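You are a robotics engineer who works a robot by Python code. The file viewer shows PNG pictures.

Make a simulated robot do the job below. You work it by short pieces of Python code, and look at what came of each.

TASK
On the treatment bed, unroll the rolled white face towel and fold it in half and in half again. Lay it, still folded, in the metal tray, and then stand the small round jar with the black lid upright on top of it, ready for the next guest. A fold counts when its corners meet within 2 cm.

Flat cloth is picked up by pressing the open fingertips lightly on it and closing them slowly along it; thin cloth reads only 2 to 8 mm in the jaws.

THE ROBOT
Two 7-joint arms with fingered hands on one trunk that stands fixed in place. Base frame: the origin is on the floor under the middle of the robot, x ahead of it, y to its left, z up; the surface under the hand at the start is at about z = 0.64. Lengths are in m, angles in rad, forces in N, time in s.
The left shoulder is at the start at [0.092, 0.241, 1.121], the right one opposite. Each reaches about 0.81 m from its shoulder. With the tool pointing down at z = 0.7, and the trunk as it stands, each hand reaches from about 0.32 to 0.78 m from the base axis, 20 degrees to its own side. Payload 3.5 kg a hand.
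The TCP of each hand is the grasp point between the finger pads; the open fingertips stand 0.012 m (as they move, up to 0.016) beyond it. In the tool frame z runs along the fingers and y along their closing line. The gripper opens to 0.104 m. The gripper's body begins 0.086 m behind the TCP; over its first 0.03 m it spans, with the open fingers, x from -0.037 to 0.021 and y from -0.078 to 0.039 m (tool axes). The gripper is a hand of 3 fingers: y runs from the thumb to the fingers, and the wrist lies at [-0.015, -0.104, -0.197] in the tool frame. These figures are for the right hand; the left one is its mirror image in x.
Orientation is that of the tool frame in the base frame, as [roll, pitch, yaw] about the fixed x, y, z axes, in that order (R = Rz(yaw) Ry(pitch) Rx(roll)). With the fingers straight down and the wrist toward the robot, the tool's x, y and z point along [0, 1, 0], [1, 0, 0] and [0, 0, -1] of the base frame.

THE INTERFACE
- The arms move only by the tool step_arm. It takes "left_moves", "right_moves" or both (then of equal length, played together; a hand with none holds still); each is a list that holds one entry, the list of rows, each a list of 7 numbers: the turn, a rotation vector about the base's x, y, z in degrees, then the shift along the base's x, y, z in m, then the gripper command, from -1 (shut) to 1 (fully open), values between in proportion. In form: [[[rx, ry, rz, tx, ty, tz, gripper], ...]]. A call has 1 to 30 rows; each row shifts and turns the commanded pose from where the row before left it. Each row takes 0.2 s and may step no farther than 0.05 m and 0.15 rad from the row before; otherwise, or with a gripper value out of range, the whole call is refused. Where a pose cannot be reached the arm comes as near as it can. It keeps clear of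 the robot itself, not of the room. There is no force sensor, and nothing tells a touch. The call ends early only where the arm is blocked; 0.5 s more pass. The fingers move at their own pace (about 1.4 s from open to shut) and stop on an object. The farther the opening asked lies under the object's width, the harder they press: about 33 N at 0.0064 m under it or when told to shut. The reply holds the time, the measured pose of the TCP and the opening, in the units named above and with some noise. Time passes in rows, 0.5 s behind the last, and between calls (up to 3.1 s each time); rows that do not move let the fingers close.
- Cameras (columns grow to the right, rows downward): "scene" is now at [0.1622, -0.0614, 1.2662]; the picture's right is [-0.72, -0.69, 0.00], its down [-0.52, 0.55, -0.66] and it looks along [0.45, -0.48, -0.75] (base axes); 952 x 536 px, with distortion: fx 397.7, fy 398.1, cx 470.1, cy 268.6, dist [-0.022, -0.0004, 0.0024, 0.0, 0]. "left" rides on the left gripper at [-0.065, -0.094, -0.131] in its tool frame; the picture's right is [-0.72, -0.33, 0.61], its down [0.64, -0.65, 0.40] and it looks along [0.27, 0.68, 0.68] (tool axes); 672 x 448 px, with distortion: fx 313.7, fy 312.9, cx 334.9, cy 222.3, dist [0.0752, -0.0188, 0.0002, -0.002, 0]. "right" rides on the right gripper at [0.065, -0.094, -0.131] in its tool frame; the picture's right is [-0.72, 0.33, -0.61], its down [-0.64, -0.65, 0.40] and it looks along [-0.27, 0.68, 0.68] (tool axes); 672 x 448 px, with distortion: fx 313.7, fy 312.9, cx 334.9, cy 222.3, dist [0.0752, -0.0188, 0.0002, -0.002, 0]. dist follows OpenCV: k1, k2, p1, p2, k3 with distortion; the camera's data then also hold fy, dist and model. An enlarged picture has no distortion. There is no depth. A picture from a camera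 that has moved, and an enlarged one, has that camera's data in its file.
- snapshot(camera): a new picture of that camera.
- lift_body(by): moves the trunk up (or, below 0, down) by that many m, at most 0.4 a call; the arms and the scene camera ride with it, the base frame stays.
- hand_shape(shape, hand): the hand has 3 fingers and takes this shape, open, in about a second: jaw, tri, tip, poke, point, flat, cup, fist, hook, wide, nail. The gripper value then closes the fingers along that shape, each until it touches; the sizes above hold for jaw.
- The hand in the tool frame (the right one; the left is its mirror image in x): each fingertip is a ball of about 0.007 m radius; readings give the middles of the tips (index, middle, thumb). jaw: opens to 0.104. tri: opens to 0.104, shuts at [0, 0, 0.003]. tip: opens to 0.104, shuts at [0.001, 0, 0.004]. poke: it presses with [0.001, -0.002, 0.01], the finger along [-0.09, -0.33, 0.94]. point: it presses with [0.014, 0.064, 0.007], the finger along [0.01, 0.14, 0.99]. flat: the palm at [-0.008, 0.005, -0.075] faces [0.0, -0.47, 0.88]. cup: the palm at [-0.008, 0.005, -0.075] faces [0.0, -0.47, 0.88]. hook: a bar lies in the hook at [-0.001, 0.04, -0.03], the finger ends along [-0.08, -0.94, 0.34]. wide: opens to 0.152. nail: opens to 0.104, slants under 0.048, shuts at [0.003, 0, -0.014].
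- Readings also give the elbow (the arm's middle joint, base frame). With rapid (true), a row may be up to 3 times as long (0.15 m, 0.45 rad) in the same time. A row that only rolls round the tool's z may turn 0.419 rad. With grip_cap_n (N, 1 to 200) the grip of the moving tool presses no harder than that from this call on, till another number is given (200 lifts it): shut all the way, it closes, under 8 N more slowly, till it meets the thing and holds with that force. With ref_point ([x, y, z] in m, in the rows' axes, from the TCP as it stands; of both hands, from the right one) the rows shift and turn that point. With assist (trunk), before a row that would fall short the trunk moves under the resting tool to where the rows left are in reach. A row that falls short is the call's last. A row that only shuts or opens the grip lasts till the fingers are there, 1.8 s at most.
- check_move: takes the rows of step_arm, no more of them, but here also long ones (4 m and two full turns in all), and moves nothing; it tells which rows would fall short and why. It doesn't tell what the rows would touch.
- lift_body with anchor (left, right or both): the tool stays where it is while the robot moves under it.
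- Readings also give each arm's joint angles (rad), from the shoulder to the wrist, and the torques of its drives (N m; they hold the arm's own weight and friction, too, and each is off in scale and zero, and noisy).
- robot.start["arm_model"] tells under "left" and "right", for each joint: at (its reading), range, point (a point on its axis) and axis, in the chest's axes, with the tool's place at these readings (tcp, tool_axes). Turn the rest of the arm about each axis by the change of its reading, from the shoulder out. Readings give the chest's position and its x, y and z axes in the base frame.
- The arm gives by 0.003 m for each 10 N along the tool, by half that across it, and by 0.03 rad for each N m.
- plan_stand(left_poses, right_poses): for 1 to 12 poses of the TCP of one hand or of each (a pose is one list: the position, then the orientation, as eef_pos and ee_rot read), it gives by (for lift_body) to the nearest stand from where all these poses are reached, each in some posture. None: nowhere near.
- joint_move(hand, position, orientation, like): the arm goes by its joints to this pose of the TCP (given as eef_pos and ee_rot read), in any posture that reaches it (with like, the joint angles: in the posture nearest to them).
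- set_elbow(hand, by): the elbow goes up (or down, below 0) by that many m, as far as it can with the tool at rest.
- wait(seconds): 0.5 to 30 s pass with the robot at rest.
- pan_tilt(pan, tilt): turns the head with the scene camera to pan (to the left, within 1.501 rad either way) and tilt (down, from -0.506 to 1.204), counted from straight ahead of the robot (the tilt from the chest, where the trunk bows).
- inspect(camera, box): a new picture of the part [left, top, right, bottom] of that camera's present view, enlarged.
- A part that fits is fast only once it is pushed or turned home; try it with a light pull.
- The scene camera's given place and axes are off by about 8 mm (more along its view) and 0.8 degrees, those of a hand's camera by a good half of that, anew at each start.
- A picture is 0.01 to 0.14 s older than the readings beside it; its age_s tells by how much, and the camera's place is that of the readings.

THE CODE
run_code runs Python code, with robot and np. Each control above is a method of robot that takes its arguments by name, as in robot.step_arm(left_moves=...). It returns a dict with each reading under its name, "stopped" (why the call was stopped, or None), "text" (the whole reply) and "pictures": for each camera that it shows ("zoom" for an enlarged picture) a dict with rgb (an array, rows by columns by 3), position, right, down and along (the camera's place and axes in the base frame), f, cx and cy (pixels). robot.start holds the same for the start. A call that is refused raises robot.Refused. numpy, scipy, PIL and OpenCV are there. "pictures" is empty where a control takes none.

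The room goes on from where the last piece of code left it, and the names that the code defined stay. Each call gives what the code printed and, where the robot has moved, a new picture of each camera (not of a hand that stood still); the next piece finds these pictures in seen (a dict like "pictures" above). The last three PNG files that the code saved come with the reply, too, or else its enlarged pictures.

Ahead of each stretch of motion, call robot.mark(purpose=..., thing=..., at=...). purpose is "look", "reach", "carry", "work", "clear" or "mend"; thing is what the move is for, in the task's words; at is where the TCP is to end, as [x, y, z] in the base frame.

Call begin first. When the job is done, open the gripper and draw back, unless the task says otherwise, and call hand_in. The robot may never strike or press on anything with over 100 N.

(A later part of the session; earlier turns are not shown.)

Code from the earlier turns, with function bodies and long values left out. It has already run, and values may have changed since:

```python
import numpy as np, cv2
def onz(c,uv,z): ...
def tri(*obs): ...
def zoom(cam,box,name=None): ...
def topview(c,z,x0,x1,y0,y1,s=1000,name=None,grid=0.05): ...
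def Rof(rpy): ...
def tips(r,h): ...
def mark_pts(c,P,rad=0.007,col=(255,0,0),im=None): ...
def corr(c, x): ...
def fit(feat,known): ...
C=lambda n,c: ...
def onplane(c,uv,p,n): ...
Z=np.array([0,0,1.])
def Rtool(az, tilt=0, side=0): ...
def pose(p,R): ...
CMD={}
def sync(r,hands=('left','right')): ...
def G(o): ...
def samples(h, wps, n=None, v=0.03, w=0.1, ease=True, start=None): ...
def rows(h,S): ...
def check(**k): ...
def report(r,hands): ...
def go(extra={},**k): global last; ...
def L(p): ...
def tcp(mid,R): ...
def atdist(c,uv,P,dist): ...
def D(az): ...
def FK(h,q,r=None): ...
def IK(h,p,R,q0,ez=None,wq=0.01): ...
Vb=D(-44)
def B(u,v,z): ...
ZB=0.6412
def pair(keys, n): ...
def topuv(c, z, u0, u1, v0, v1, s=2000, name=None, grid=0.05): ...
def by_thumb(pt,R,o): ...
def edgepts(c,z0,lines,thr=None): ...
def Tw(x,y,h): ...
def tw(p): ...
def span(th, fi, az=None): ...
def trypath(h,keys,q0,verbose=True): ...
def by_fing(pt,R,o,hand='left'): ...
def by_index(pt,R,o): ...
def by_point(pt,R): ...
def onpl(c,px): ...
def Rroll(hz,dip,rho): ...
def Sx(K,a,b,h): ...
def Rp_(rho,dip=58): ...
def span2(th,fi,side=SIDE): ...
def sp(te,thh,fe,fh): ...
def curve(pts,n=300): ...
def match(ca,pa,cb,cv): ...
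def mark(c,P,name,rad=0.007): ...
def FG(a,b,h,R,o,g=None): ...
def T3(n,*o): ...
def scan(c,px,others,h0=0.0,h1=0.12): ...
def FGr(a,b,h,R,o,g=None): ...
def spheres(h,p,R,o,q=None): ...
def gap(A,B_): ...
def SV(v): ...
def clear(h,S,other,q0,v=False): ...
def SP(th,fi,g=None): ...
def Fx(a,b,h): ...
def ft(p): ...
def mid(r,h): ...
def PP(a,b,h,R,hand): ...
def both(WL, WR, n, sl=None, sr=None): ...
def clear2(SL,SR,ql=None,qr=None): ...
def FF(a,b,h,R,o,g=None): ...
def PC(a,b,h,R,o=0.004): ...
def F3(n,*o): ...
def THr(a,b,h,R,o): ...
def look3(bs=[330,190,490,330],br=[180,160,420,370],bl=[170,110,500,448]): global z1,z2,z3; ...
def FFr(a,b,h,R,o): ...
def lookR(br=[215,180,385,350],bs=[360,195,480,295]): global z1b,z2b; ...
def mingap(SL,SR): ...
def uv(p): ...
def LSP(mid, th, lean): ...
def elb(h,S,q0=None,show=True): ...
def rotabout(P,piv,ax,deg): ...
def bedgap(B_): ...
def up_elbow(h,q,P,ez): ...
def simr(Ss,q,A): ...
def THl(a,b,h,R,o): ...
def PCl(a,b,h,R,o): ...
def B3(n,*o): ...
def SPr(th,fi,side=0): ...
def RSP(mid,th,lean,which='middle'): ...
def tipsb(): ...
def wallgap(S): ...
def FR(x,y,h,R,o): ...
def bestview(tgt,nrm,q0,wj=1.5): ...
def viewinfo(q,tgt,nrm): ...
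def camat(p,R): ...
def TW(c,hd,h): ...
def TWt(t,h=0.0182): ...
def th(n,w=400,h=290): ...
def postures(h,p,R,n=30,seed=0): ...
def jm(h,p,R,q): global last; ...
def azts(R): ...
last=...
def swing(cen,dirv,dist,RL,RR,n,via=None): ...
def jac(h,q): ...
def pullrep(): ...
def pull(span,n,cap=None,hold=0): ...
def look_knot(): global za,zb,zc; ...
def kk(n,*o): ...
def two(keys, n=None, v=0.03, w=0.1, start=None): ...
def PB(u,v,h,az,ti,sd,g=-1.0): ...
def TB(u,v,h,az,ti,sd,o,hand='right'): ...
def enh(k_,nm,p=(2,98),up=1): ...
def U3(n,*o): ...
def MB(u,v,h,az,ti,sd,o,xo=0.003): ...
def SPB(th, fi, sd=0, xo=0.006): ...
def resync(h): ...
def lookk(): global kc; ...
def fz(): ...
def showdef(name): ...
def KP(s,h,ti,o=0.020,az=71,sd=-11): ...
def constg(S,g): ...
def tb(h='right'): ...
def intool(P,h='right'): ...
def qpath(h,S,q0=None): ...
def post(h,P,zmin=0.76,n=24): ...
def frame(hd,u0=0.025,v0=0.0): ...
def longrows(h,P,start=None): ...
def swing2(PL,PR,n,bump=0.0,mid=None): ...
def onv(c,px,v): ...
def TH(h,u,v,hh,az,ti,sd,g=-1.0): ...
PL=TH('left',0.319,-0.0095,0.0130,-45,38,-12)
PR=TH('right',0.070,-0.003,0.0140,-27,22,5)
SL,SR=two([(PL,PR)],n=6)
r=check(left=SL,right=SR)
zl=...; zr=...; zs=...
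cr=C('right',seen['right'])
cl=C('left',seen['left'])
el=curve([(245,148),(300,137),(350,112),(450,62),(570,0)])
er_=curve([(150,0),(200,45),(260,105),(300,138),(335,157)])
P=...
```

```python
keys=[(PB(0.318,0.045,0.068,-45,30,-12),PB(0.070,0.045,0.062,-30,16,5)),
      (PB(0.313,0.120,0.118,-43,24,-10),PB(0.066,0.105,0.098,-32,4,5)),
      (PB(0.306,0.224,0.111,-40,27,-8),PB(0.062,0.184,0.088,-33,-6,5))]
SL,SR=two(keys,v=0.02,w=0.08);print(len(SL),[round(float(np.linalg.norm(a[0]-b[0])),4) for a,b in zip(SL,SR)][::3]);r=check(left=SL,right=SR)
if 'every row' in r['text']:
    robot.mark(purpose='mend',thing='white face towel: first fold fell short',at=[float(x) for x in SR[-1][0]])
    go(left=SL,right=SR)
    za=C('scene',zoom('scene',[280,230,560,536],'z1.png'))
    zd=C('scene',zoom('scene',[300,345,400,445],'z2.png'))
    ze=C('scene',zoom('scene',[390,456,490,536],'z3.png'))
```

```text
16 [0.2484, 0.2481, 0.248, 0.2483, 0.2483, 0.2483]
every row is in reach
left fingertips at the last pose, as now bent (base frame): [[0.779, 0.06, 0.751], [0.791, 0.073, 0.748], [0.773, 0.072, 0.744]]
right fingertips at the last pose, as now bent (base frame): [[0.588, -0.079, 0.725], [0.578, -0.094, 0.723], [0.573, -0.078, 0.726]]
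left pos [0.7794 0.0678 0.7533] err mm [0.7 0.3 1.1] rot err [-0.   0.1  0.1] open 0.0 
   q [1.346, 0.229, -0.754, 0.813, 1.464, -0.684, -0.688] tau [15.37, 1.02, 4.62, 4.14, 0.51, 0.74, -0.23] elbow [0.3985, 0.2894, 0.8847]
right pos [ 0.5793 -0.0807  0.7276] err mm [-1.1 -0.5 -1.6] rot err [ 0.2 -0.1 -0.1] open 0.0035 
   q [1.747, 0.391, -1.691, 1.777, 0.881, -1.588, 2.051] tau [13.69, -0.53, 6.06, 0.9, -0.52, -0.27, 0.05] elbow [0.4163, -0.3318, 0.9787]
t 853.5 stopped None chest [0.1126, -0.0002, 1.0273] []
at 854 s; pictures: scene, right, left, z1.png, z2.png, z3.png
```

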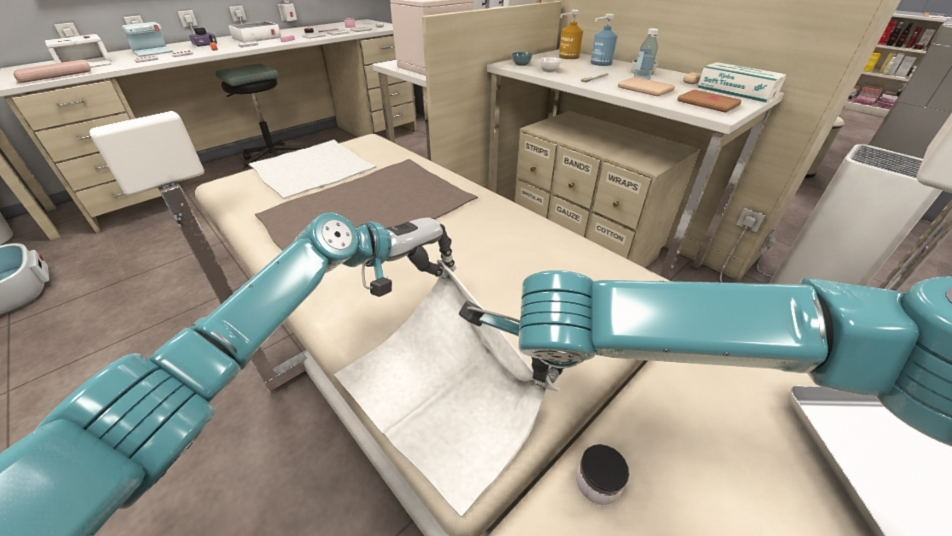

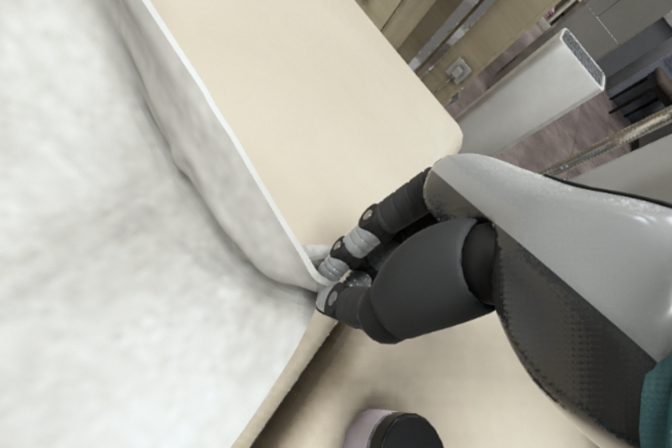

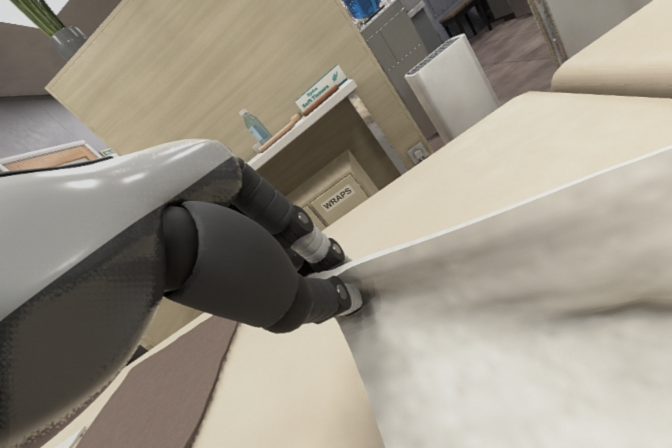

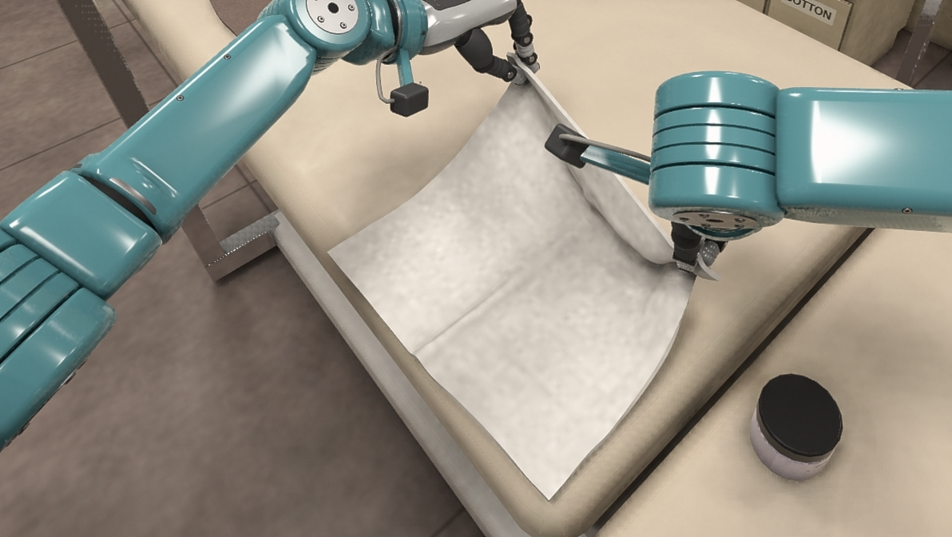

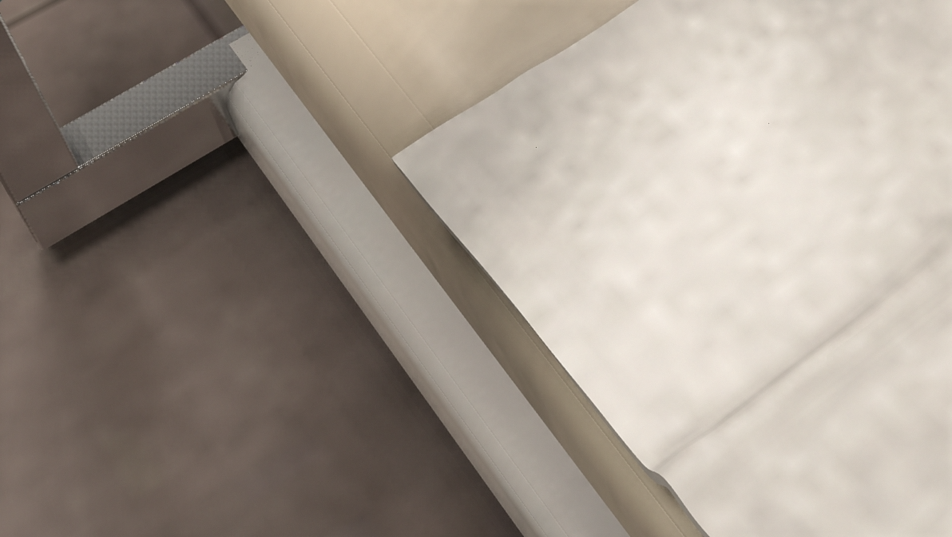

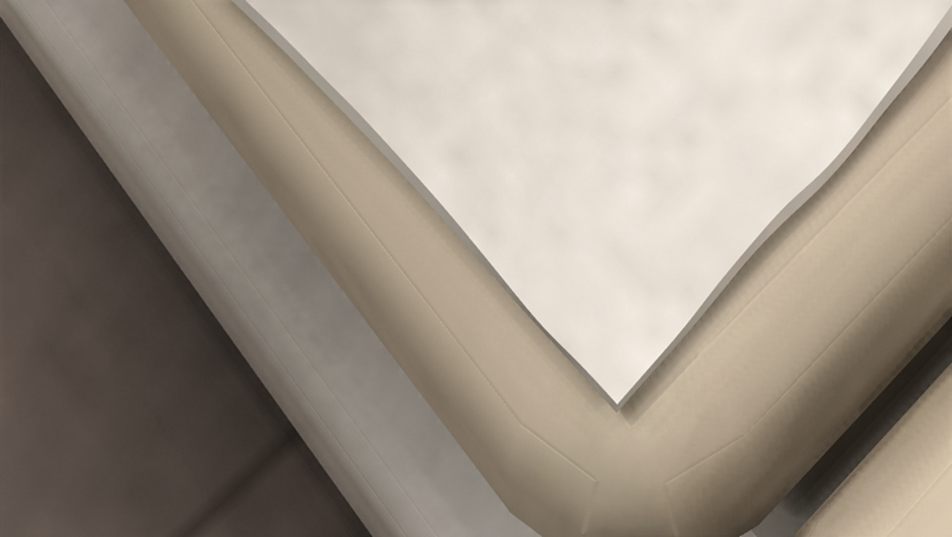

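```python
K2=uv(onz(ze,(617,404),ZB+0.005));K1=uv(onz(zd,(393,158),ZB+0.004));print(K2,K1,np.linalg.norm(K1-K2))
for px in [(700,310),(780,215),(880,100)]: print('right edge',px,uv(onz(ze,px,ZB+0.0045)).round(4))
for px in [(460,115),(540,65),(620,12)]: print('left edge',px,uv(onz(zd,px,ZB+0.0045)).round(4))
uL,uR=K1[0]-0.012,K2[0]+0.036
cL,cR=K1[1]+0.009,K2[1]-0.001
keys=[(PB(uL-0.008,0.152,0.122,-42,26,-10),PB(uR-0.004,0.128,0.104,-33,4,5)),
      (PB(uL-0.002,cL+0.092,0.092,-44,30,-12),PB(uR,cR+0.081,0.081,-31,14,5)),
      (PB(uL,cL+0.058,0.058,-45,34,-12),PB(uR,cR+0.054,0.054,-29,20,5)),
      (PB(uL,cL+0.033,0.036,-45,37,-12),PB(uR,cR+0.031,0.033,-27,22,5))]
SL,SR=two(keys,v=0.015,w=0.08);print(len(SL),[round(float(np.linalg.norm(a[0]-b[0])),4) for a,b in zip(SL,SR)][::3]);r=check(left=SL,right=SR)
if 'every row' in r['text'] and max(np.linalg.norm(a[0]-b[0]) for a,b in zip(SL,SR))<0.2535:
    robot.mark(purpose='work',thing='white face towel: first fold',at=[float(x) for x in SR[-1][0]])
    go(left=SL,right=SR);tb('left');tb('right')
    zs=C('scene',zoom('scene',[315,300,515,490],'z1.png'))
    zl=C('left',zoom('left',[260,230,440,410],'z2.png'))
    zr=C('right',zoom('right',[230,220,430,420],'z3.png'))
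```

```text
[0.0296 0.0025 0.005 ] [ 0.3266 -0.007   0.004 ] 0.29715891002835054
right edge (700, 310) [0.0307 0.0248 0.0045]
right edge (780, 215) [0.0322 0.0478 0.0045]
right edge (880, 100) [0.0338 0.0779 0.0045]
left edge (460, 115) [0.3264 0.016  0.0045]
left edge (540, 65) [0.3261 0.0444 0.0045]
left edge (620, 12) [0.3269 0.0749 0.0045]
18 [0.2482, 0.2473, 0.2468, 0.2473, 0.2487, 0.2491]
every row is in reach
left fingertips at the last pose, as now bent (base frame): [[0.648, 0.198, 0.678], [0.662, 0.209, 0.673], [0.645, 0.209, 0.668]]
right fingertips at the last pose, as now bent (base frame): [[0.481, 0.029, 0.673], [0.474, 0.014, 0.672], [0.467, 0.028, 0.669]]
left pos [0.65   0.2045 0.6781] err mm [ 1.3 -0.5  0.9] rot err [0.4 0.2 0.3] open 0.0 
   q [0.789, 0.588, -0.408, 1.218, 1.941, -0.85, -1.223] tau [9.98, 4.69, 5.42, 3.67, 0.93, 0.16, -0.31] elbow [0.2713, 0.3988, 0.8035]
right pos [0.4715 0.0274 0.6735] err mm [-2.4 -0.2 -0.7] rot err [ 0.2  0.1 -0.3] open 0.0033 
   q [1.63, -0.199, -2.094, 1.751, 0.595, -2.011, 2.567] tau [10.17, -2.64, 5.09, 0.66, -0.42, -0.67, 0.05] elbow [0.4092, -0.1564, 0.9319]
t 857.7 stopped None chest [0.1126, -0.0002, 1.0271] []
[array([0.3084, 0.0402, 0.0367]), array([0.3259, 0.0428, 0.0321]), array([0.3143, 0.0299, 0.0273])]
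[array([0.0719, 0.0364, 0.0329]), array([0.0555, 0.042 , 0.0309]), array([0.0623, 0.0268, 0.0278])]
at 860 s; pictures: scene, right, left, z1.png, z2.png, z3.png
```

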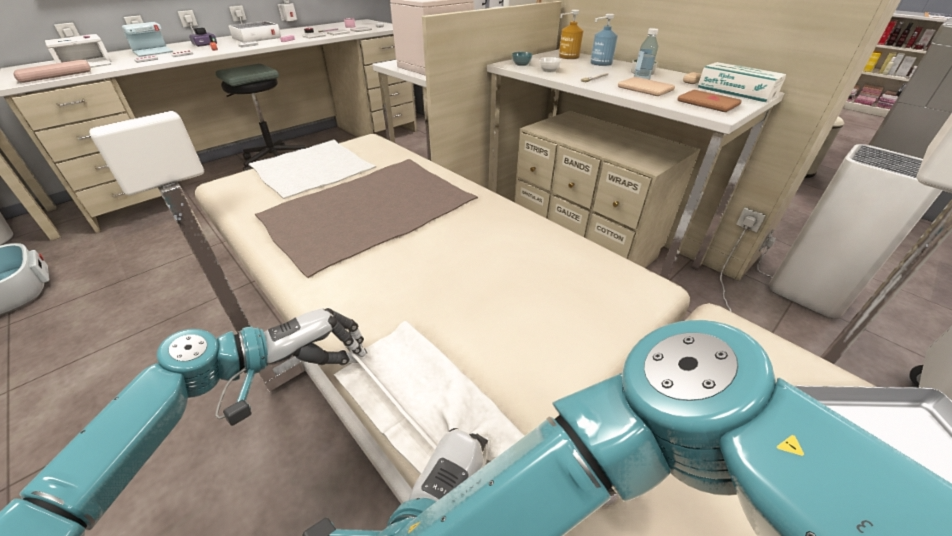

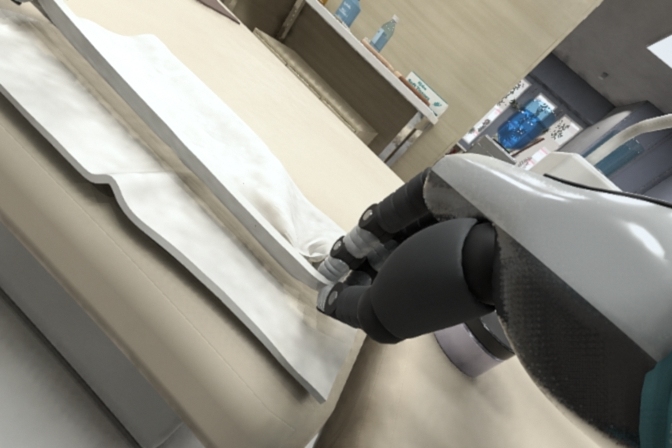

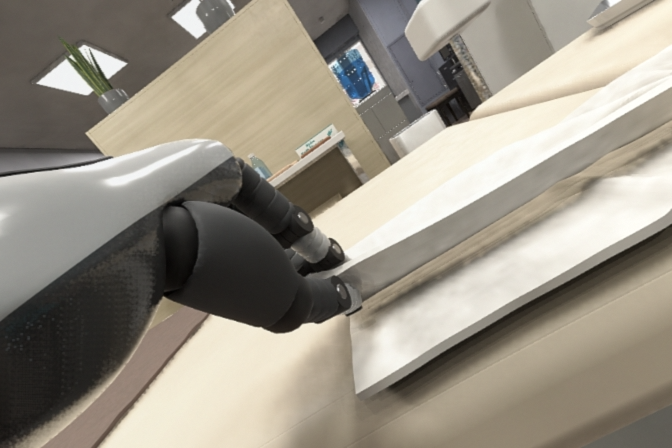

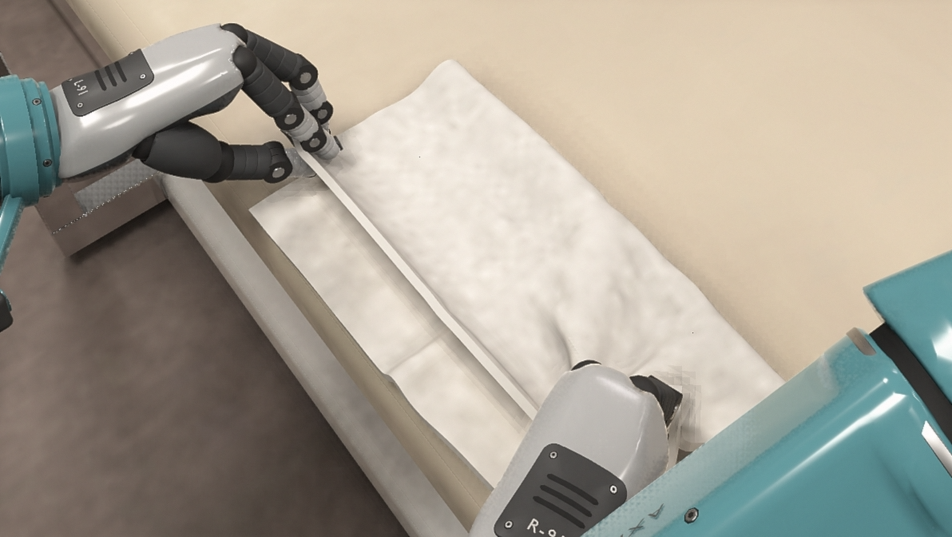

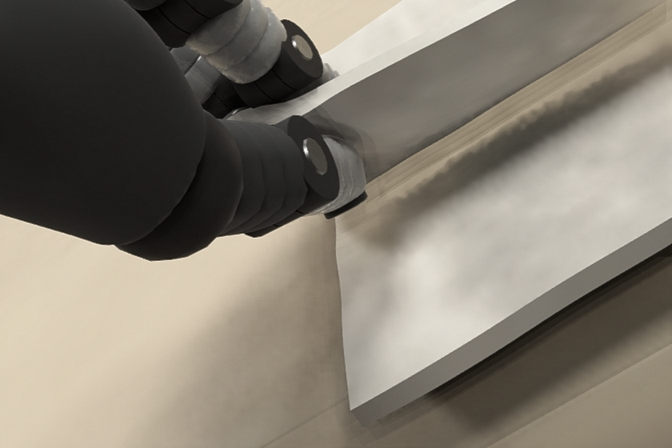

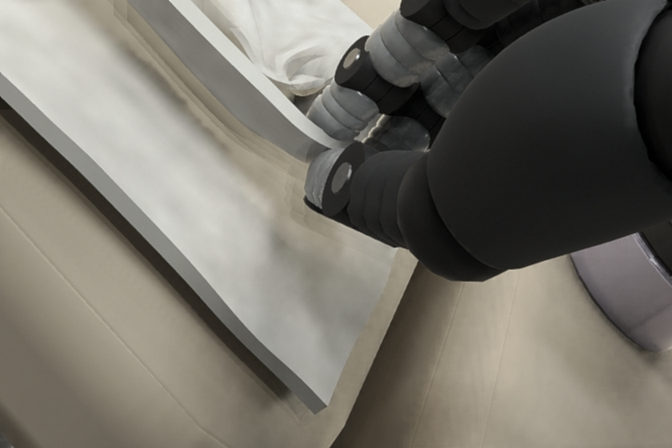

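```python
P=U3('K1',(zs,(249,210)),(zl,(350,410)));K1=uv(P)
print('K1 scene',uv(onz(zs,(249,210),ZB+0.0045)).round(4),'K2',[uv(onz(zr,(326,406),ZB+h)).round(4) for h in (0.0045,0.006)])
K2n=uv(onz(zr,(326,406),ZB+0.0055))
for px in [(452,62),(540,140),(620,212),(700,290),(778,378)]: print('crease',uv(onz(zs,px,ZB+0.012)).round(3))
offR=uv(np.array(last['right_eef_pos']))-uv(CMD['right'][0]);offL=uv(np.array(last['left_eef_pos']))-uv(CMD['left'][0]);print(offL,offR)
# thumbs: left edge = thumb v - 0.018, right edge = thumb v - 0.007
PL=TH('left',K1[0]-0.0125-offL[0],K1[1]-0.001+0.018-offL[1],0.0128-offL[2],-45,39,-12)
PR=TH('right',K2[0]+0.033-offR[0],min(K2[1],K2n[1])+0.002+0.007-offR[1],0.0130-offR[2],-27,23,5)
print(uv(PL[0]),uv(PR[0]),np.linalg.norm(PL[0]-PR[0]))
SL,SR=two([(PL,PR)],n=5);r=check(left=SL,right=SR)
if 'every row' in r['text'] and abs(K1[1]+0.007)<0.006 and abs(K2n[1]-0.0025)<0.006:
    robot.mark(purpose='work',thing='white face towel: first fold',at=[float(x) for x in SR[-1][0]])
    go(left=SL,right=SR);tb('left');tb('right')
    zs=C('scene',zoom('scene',[315,300,515,490],'z1.png'))
    zl=C('left',zoom('left',[260,220,430,390],'z2.png'))
    zr=C('right',zoom('right',[230,220,430,400],'z3.png'))
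```

```text
K1 [ 0.3302 -0.0064 -0.0001] [0.0003, 0.0003]
K1 scene [ 0.326  -0.0075  0.0045] K2 [array([0.0296, 0.0013, 0.0045]), array([ 0.0302, -0.0002,  0.006 ])]
crease [0.334 0.144 0.012]
crease [0.244 0.144 0.012]
crease [0.173 0.144 0.012]
crease [0.107 0.141 0.012]
crease [0.046 0.134 0.012]
[0.0005 0.0012 0.0009] [-0.0018 -0.0016 -0.0007]
[0.318  0.0153 0.0217] [0.0658 0.0149 0.0183] 0.25216899609919496
every row is in reach
left fingertips at the last pose, as now bent (base frame): [[0.636, 0.214, 0.664], [0.65, 0.225, 0.659], [0.633, 0.225, 0.654]]
right fingertips at the last pose, as now bent (base frame): [[0.469, 0.042, 0.659], [0.462, 0.026, 0.657], [0.455, 0.041, 0.654]]
left pos [0.638  0.2223 0.6642] err mm [1.1 1.2 1.3] rot err [-0.1  0.4  0. ] open 0.0 
   q [0.735, 0.576, -0.339, 1.166, 2.012, -0.911, -1.349] tau [10.13, 5.43, 5.51, 3.52, 0.97, 0.28, -0.35] elbow [0.2621, 0.3946, 0.7977]
right pos [0.4596 0.0403 0.6578] err mm [-1.9  0.3 -1.7] rot err [ 0.3  0.1 -0.3] open 0.0033 
   q [1.597, -0.276, -2.15, 1.682, 0.609, -2.012, 2.615] tau [10.36, -2.27, 4.91, 1.04, -0.24, -0.58, -0.03] elbow [0.3998, -0.1352, 0.9236]
t 862.0 stopped None chest [0.1126, -0.0002, 1.0274] []
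[array([0.3129, 0.0192, 0.023 ]), array([0.3303, 0.0221, 0.0184]), array([0.3187, 0.0093, 0.0132])]
[array([0.0729, 0.02  , 0.0174]), array([0.0566, 0.0245, 0.0153]), array([0.0634, 0.0093, 0.0121])]
at 862 s; pictures: scene, right, left, z1.png, z2.png, z3.png
```

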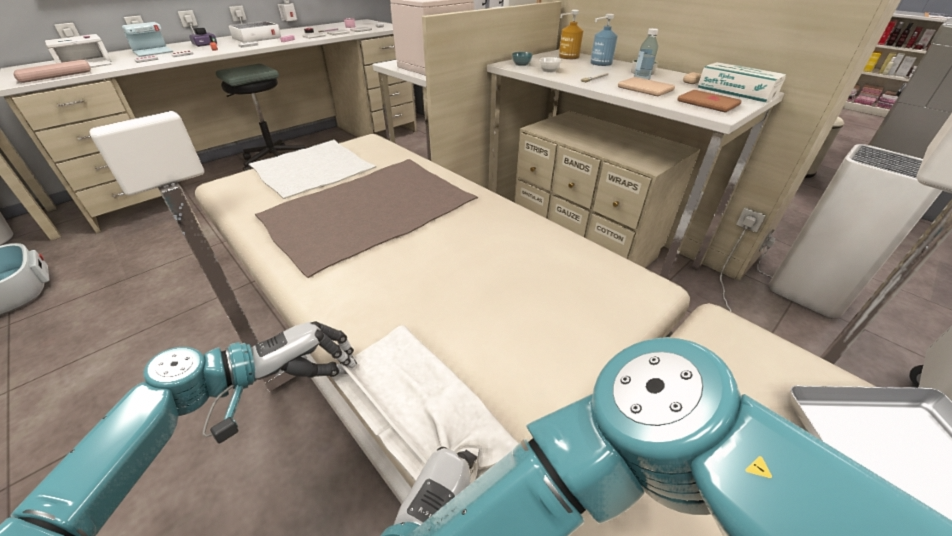

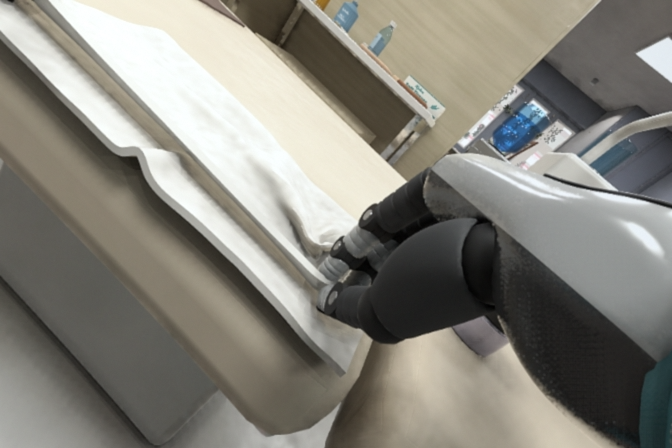

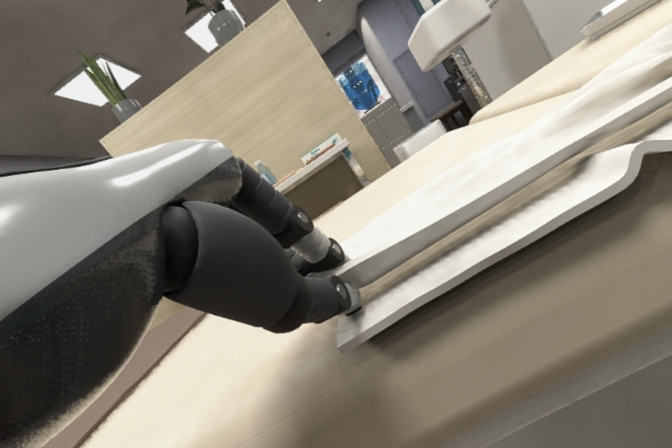

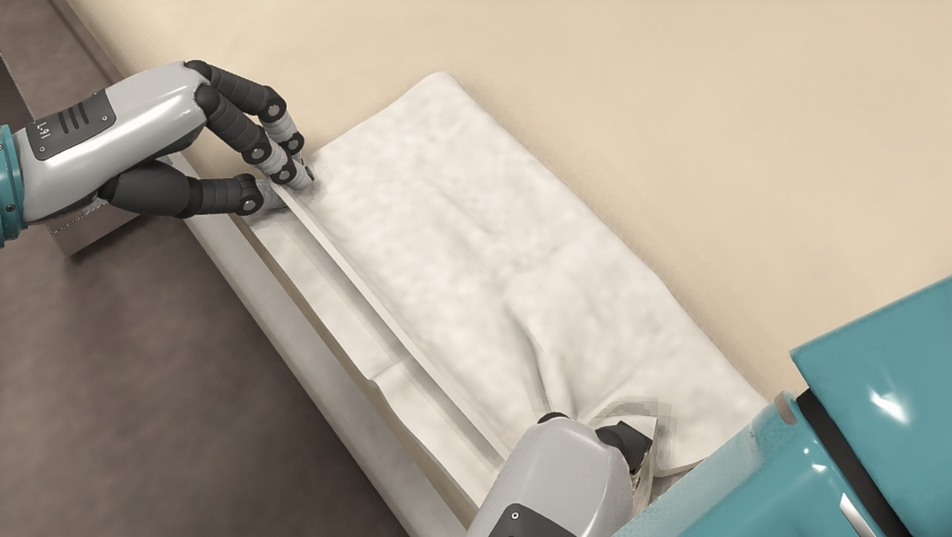

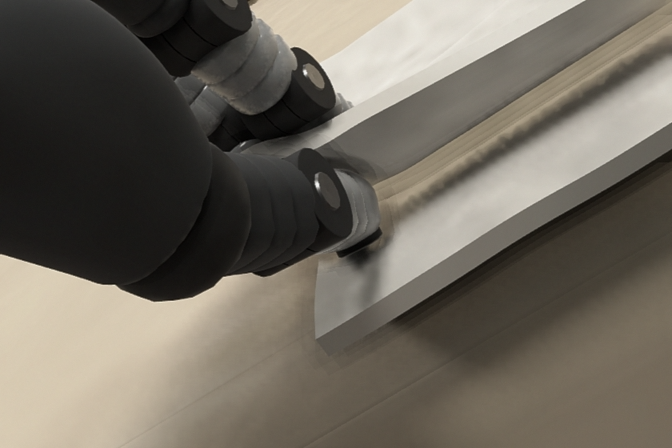

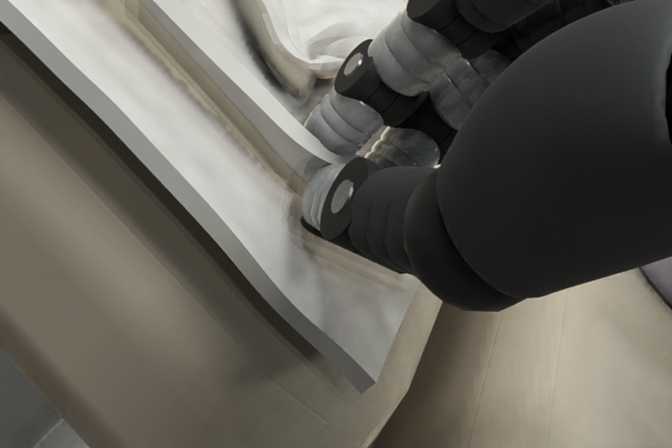

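```python
for h in (0.006,0.004,0.002,0): print(h,'K2',uv(onz(zr,(376,381),ZB+h)).round(4),'K1',uv(onz(zl,(316,339),ZB+h)).round(4))
cs=C('scene',seen['scene']);cr=C('right',seen['right']);cl=C('left',seen['left'])
U3('hem mid',(zs,(372,380)),(cl,(641,143)),(cr,(138,148)))
for px in [(250,228),(300,292),(350,356),(420,440),(470,500)]: print('hem',uv(onz(zs,px,ZB+0.004)).round(4))
for px in [(442,72),(540,158),(620,232),(700,320),(765,398)]: print('crease',uv(onz(zs,px,ZB+0.012)).round(3))
el=curve([(245,148),(300,137),(350,112),(450,62),(570,0)])
for px in [(290,203),(310,226)]:
    P,e=scan(zs,px,[(zl,el)],0.0,0.06);print('top edge',px,uv(P).round(4),e)
print('right side',[uv(onz(zs,px,ZB+0.009)).round(4) for px in [(665,470),(690,465)]])
z4=C('scene',zoom('scene',[425,415,525,495],'z1.png'))
```

```text
0.006 K2 [ 0.0339 -0.0133  0.006 ] K1 [ 0.3286 -0.0236  0.006 ]
0.004 K2 [ 0.033  -0.0108  0.004 ] K1 [ 0.33   -0.0196  0.004 ]
0.002 K2 [ 0.0322 -0.0084  0.002 ] K1 [ 0.3314 -0.0155  0.002 ]
0 K2 [ 0.0313 -0.0059  0.    ] K1 [ 0.3328 -0.0115  0.    ]
hem mid [ 0.1832 -0.0157  0.0124] [0.0017, 0.0024, 0.0009]
hem [ 0.315  -0.0131  0.004 ]
hem [ 0.2591 -0.0136  0.004 ]
hem [ 0.2084 -0.0141  0.004 ]
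hem [ 0.1474 -0.0132  0.004 ]
hem [ 0.108  -0.0125  0.004 ]
crease [0.331 0.134 0.012]
crease [0.234 0.136 0.012]
crease [0.163 0.135 0.012]
crease [0.095 0.128 0.012]
crease [0.043 0.121 0.012]
top edge (290, 203) [0.2976 0.0072 0.0255] 0.0002
top edge (310, 226) [0.2779 0.0079 0.0235] 0.0001
right side [array([0.0535, 0.0617, 0.009 ]), array([0.047 , 0.0719, 0.009 ])]
at 862 s; pictures: z1.png
```

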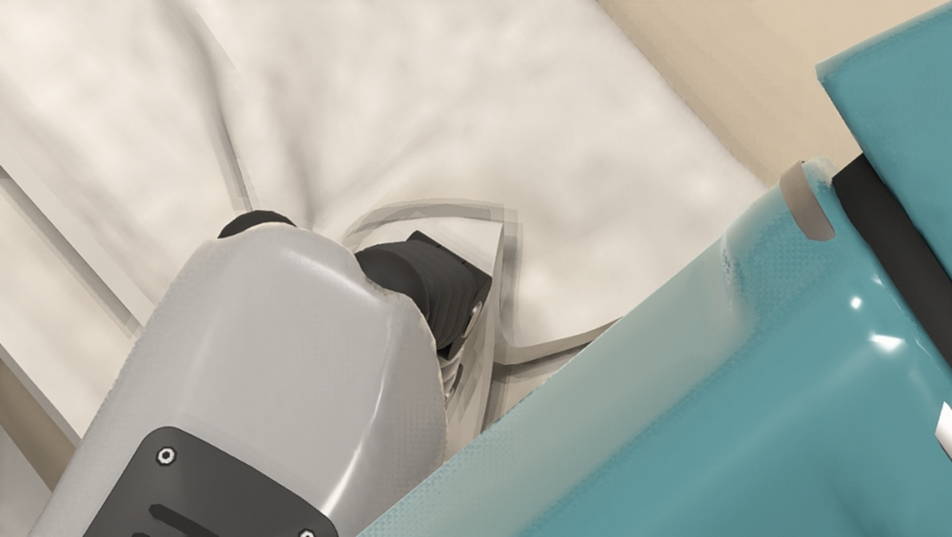

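```python
pl,Rl,_=CMD['left'];pr,Rr,_=CMD['right']
Rr2=Rtool(-24,20,8)
SL,SR=two([((pl-0.005*Vb+0.002*Z,Rl,-1.0),(pr-0.009*Vb+0.002*Z,Rr,-1.0))],n=3)
pl1,pr1=SL[-1][0],SR[-1][0]
gL,gR=G(0.014),G(0.0095)
SL+=[(pl1+0.002*Rl[:,1],Rl,gL)]*2;SR+=[(pr1+0.001*Rr[:,1],Rr,gR)]*2
A=constg(samples('left',[(pl1-0.022*Vb+0.008*Z,Rl,0),(pl1-0.045*Vb+0.014*Z,Rl,0)],n=6,start=SL[-1]),gL)
Bq=constg(samples('right',[(pr1-0.012*Vb+0.010*Z,Rr2,0),(pr1-0.018*Vb+0.034*Z,Rtool(-16,16,10),0)],n=6,start=SR[-1]),gR)
n1=len(SL);SL+=A;SR+=Bq
r=check(left=SL,right=SR)
if 'every row' in r['text']:
    robot.mark(purpose='clear',thing='white face towel',at=[float(x) for x in SR[-1][0]])
    go(left=SL,right=SR);tb('left');tb('right')
    zs=C('scene',zoom('scene',[315,300,515,490],'z1.png'))
    zl=C('left',zoom('left',[260,200,460,370],'z2.png'))
    zr=C('right',zoom('right',[170,220,400,420],'z3.png'))
```

```text
every row is in reach
left fingertips at the last pose, as now bent (base frame): [[0.6, 0.249, 0.68], [0.614, 0.259, 0.675], [0.597, 0.26, 0.67]]
right fingertips at the last pose, as now bent (base frame): [[0.45, 0.062, 0.695], [0.445, 0.046, 0.691], [0.435, 0.059, 0.69]]
left pos [0.6014 0.2578 0.6801] err mm [0.5 1.9 1.2] rot err [-0.3  0.3 -0. ] open 0.0146 
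   q [0.593, 0.695, -0.253, 1.33, 2.065, -0.925, -1.311] tau [8.85, 6.33, 5.46, 3.48, 1.01, 0.02, -0.31] elbow [0.222, 0.4259, 0.8031]
right pos [0.4407 0.0583 0.6934] err mm [-1.3 -0.5 -2.1] rot err [-0.3 -0.3 -0.1] open 0.0087 
   q [1.637, -0.136, -2.026, 1.957, 0.476, -1.95, 2.484] tau [9.96, -2.68, 5.12, 0.89, -0.54, -0.54, 0.09] elbow [0.4147, -0.1732, 0.9368]
t 864.7 stopped None chest [0.112, -0.0005, 1.0287] []
[array([ 0.313 , -0.024 ,  0.0459]), array([ 0.3293, -0.0209,  0.042 ]), array([ 0.3183, -0.0461,  0.0264])]
[array([ 0.0766, -0.005 ,  0.0522]), array([0.0612, 0.004 , 0.0509]), array([ 0.0591, -0.0233,  0.0454])]
at 865 s; pictures: scene, right, left, z1.png, z2.png, z3.png
```

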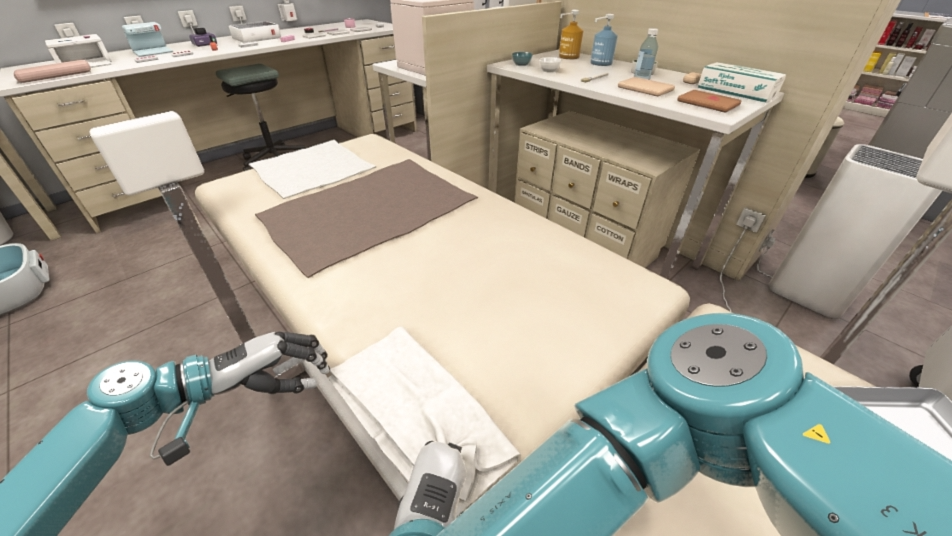

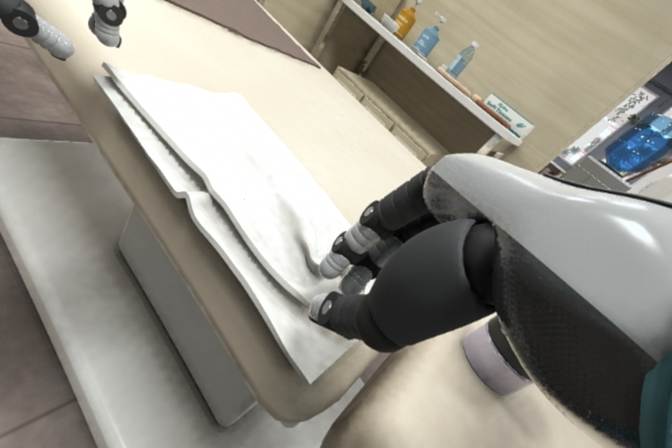

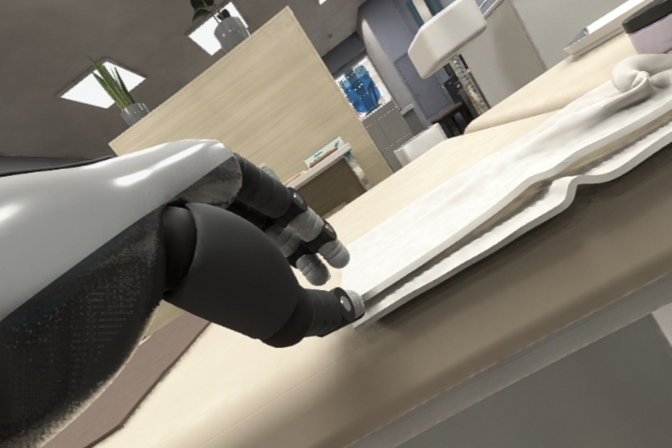

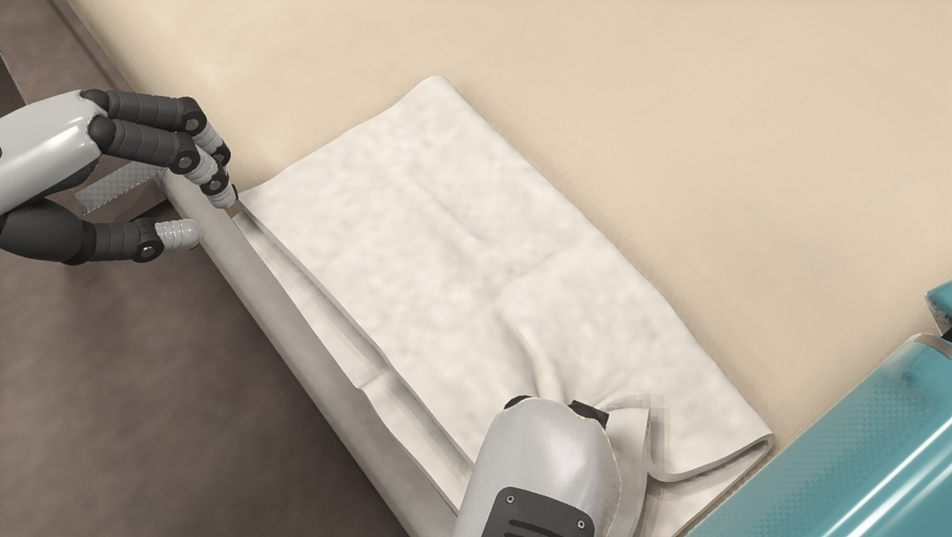

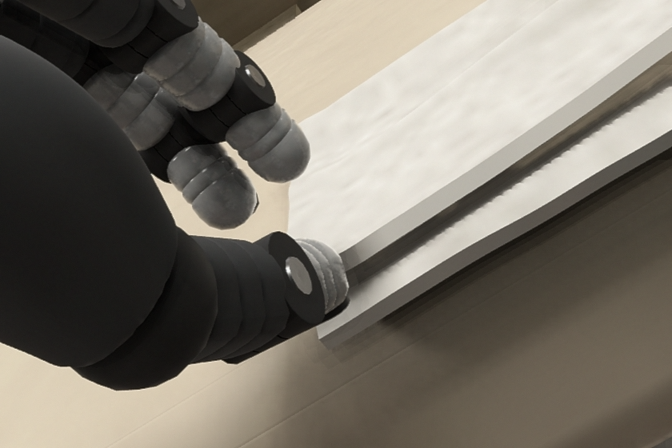

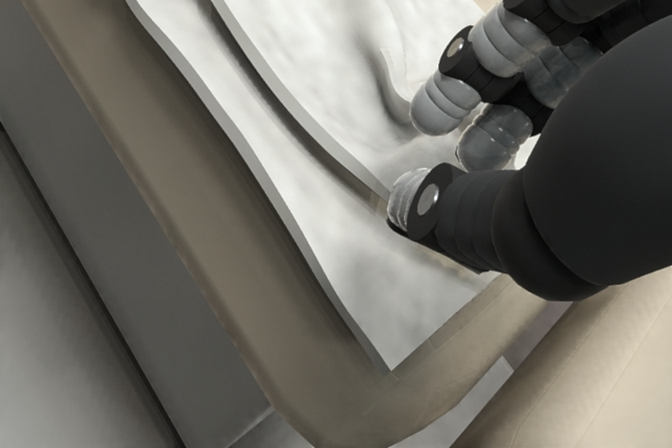

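```python
Pn=PB(0.005,0.055,0.085,42,16,0,G(0.03))
S=samples('right',[PB(0.045,0.005,0.08,5,14,8,G(0.02)),Pn],v=0.02,w=0.13);print(len(S))
Q,er,ez=qpath('right',S);print(Q[::3].round(2),Q[-1].round(2),ez);mg=mingap([CMD['left']]*len(S),S);r=check(right=S)
if 'every row' in r['text'] and mg>0.02:
    robot.mark(purpose='reach',thing='white face towel: snagged corner',at=[float(x) for x in Pn[0]])
    go(right=S)
    zs=C('scene',zoom('scene',[410,420,550,536],'z1.png'))
    zr=C('right',zoom('right',[0,170,340,448],'z2.png'))
```

```text
10
[[ 1.66 -0.11 -2.03  1.99  0.47 -1.92  2.46]
 [ 1.84  0.09 -2.09  2.24  0.39 -1.65  2.29]
 [ 2.    0.29 -2.27  2.37  0.16 -1.3   2.11]
 [ 2.12  0.44 -2.41  2.38 -0.03 -0.99  1.99]] [ 2.12  0.44 -2.41  2.38 -0.03 -0.99  1.99] 0.9434516882269186
gap 0.219 jar 0.081
every row is in reach
right fingertips at the last pose, as now bent (base frame): [[0.452, -0.019, 0.723], [0.463, -0.032, 0.724], [0.437, -0.04, 0.718]]
right pos [ 0.4465 -0.0313  0.725 ] err mm [-1.5  0.3 -1.2] rot err [ 0.1 -0.2  0. ] open 0.03 
   q [1.939, 0.578, -2.234, 2.391, 0.037, -1.002, 1.738] tau [11.27, 0.04, 4.94, 1.79, -0.49, -0.08, 0.03] elbow [0.395, -0.3869, 1.023]
t 867.2 stopped None chest [0.1121, -0.0006, 1.0284] []
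at 867 s; pictures: scene, right, z1.png, z2.png
```

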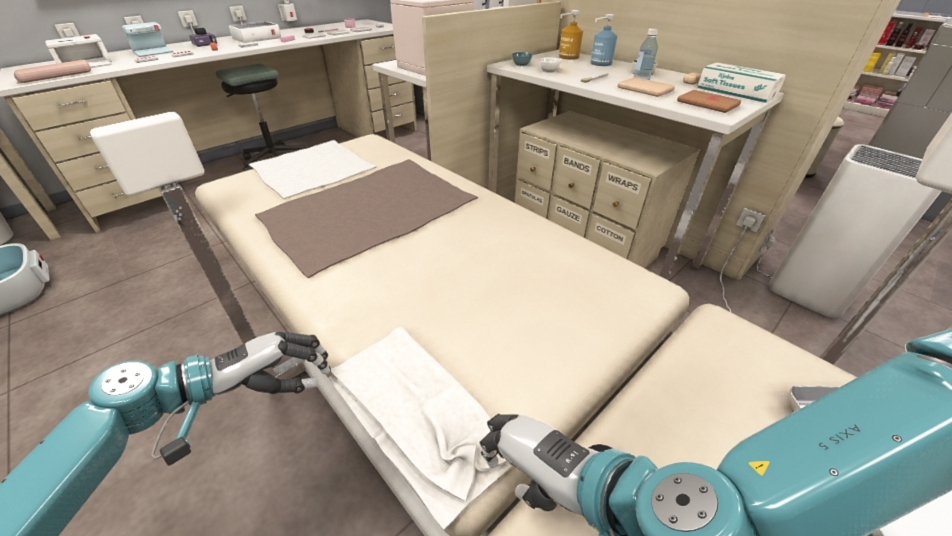

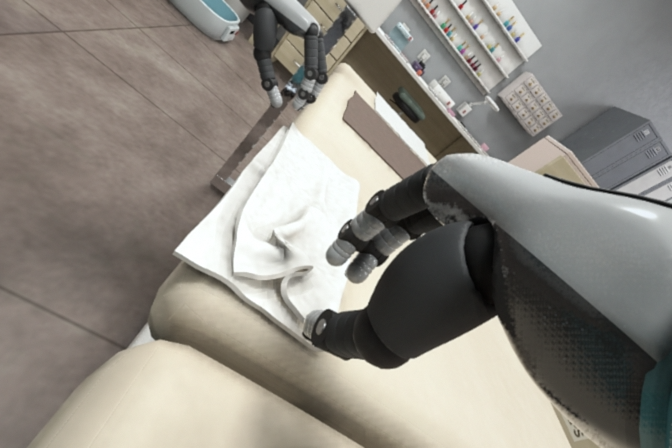

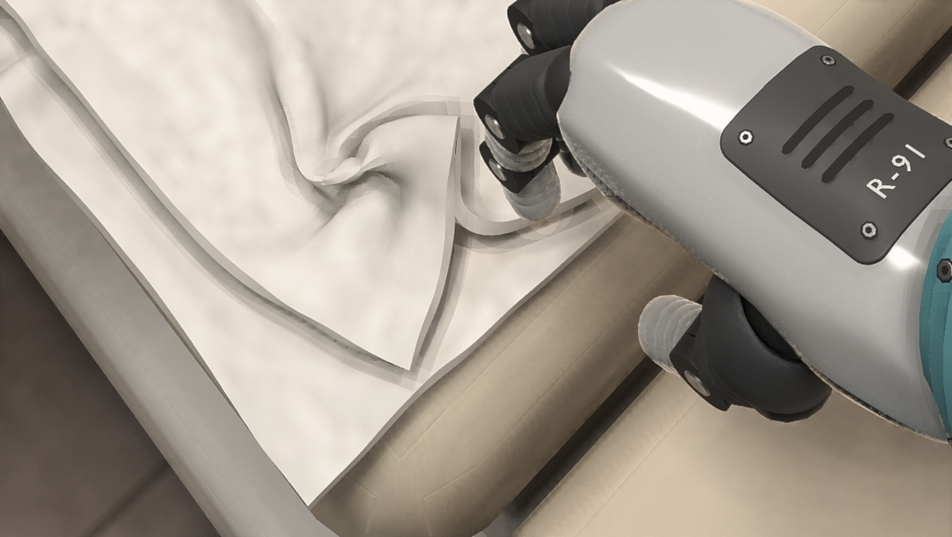

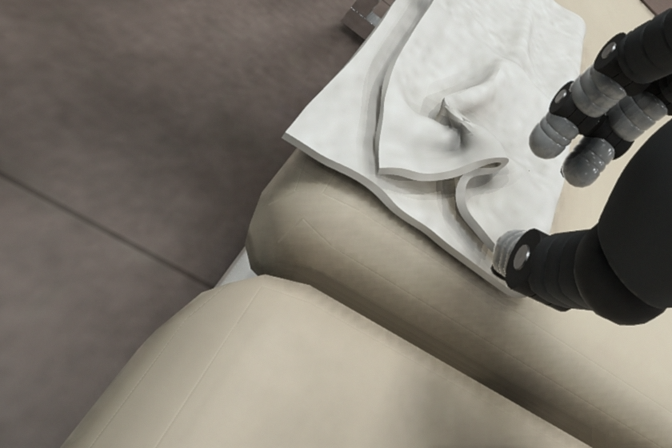

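```python
U3('K2',(zs,(308,504)),(zr,(285,134)))
U3('K4',(zs,(411,368)),(zr,(379,168)))
U3('fin tip',(zs,(458,118)),(zr,(507,160)))
U3('knot',(zs,(345,170)),(zr,(447,108)))
te=curve([(379,168),(380,130),(385,90),(400,50),(415,25),(432,0)])
for px in [(360,347),(300,315),(240,272),(190,225),(130,155),(70,85)]:
    P,e=scan(zs,px,[(zr,te)],0.0,0.06);print('top edge',px,uv(P).round(4),e)
se=curve([(379,168),(410,172),(440,175),(470,165),(495,158),(507,160)])
for px in [(425,320),(440,270),(452,220),(457,170)]:
    P,e=scan(zs,px,[(zr,se)],0.0,0.06);print('side edge near wall',px,uv(P).round(4),e)
se2=curve([(500,168),(470,175),(464,195),(470,215),(495,243)])
for px in [(462,205),(480,220),(510,221)]:
    P,e=scan(zs,px,[(zr,se2)],0.0,0.06);print('side edge far wall',px,uv(P).round(4),e)
zr2=C('right',zoom('right',[210,220,340,330],'z2.png'))
zl2=C('left',zoom('left',[560,30,672,140],'z3.png'))
sc=C('scene',zoom('scene',[310,310,540,536]))
a=topuv(sc,ZB+0.008,-0.02,0.37,-0.06,0.17,s=2400,name='z1.png',grid=0.05)
```

```text
K2 [ 0.0351 -0.0218  0.0005] [0.0, 0.0]
K4 [0.0372 0.0173 0.0126] [0.0001, 0.0001]
fin tip [0.0719 0.0688 0.0306] [0.0001, 0.0001]
knot [0.0856 0.034  0.0238] [0.0028, 0.0028]
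top edge (360, 347) [0.05   0.0104 0.015 ] 0.0001
top edge (300, 315) [0.066  0.0028 0.0195] 0.0001
top edge (240, 272) [ 0.0788 -0.0063  0.039 ] 0.0
top edge (190, 225) [ 0.1064 -0.004   0.0185] 0.0004
top edge (130, 155) [ 0.1348 -0.0044  0.018 ] 0.0001
top edge (70, 85) [ 0.1681 -0.0035  0.0115] 0.0001
side edge near wall (425, 320) [0.0433 0.0284 0.0135] 0.0
side edge near wall (440, 270) [0.0494 0.04   0.0155] 0.0001
side edge near wall (452, 220) [0.0538 0.0489 0.0255] 0.0
side edge near wall (457, 170) [0.0604 0.0572 0.033 ] 0.0
side edge far wall (462, 205) [0.0558 0.0548 0.0225] 0.0006
side edge far wall (480, 220) [0.0494 0.0557 0.022 ] 0.0
side edge far wall (510, 221) [0.0337 0.0506 0.0545] 0.0
at 867 s; pictures: z2.png, z3.png, z1.png
```

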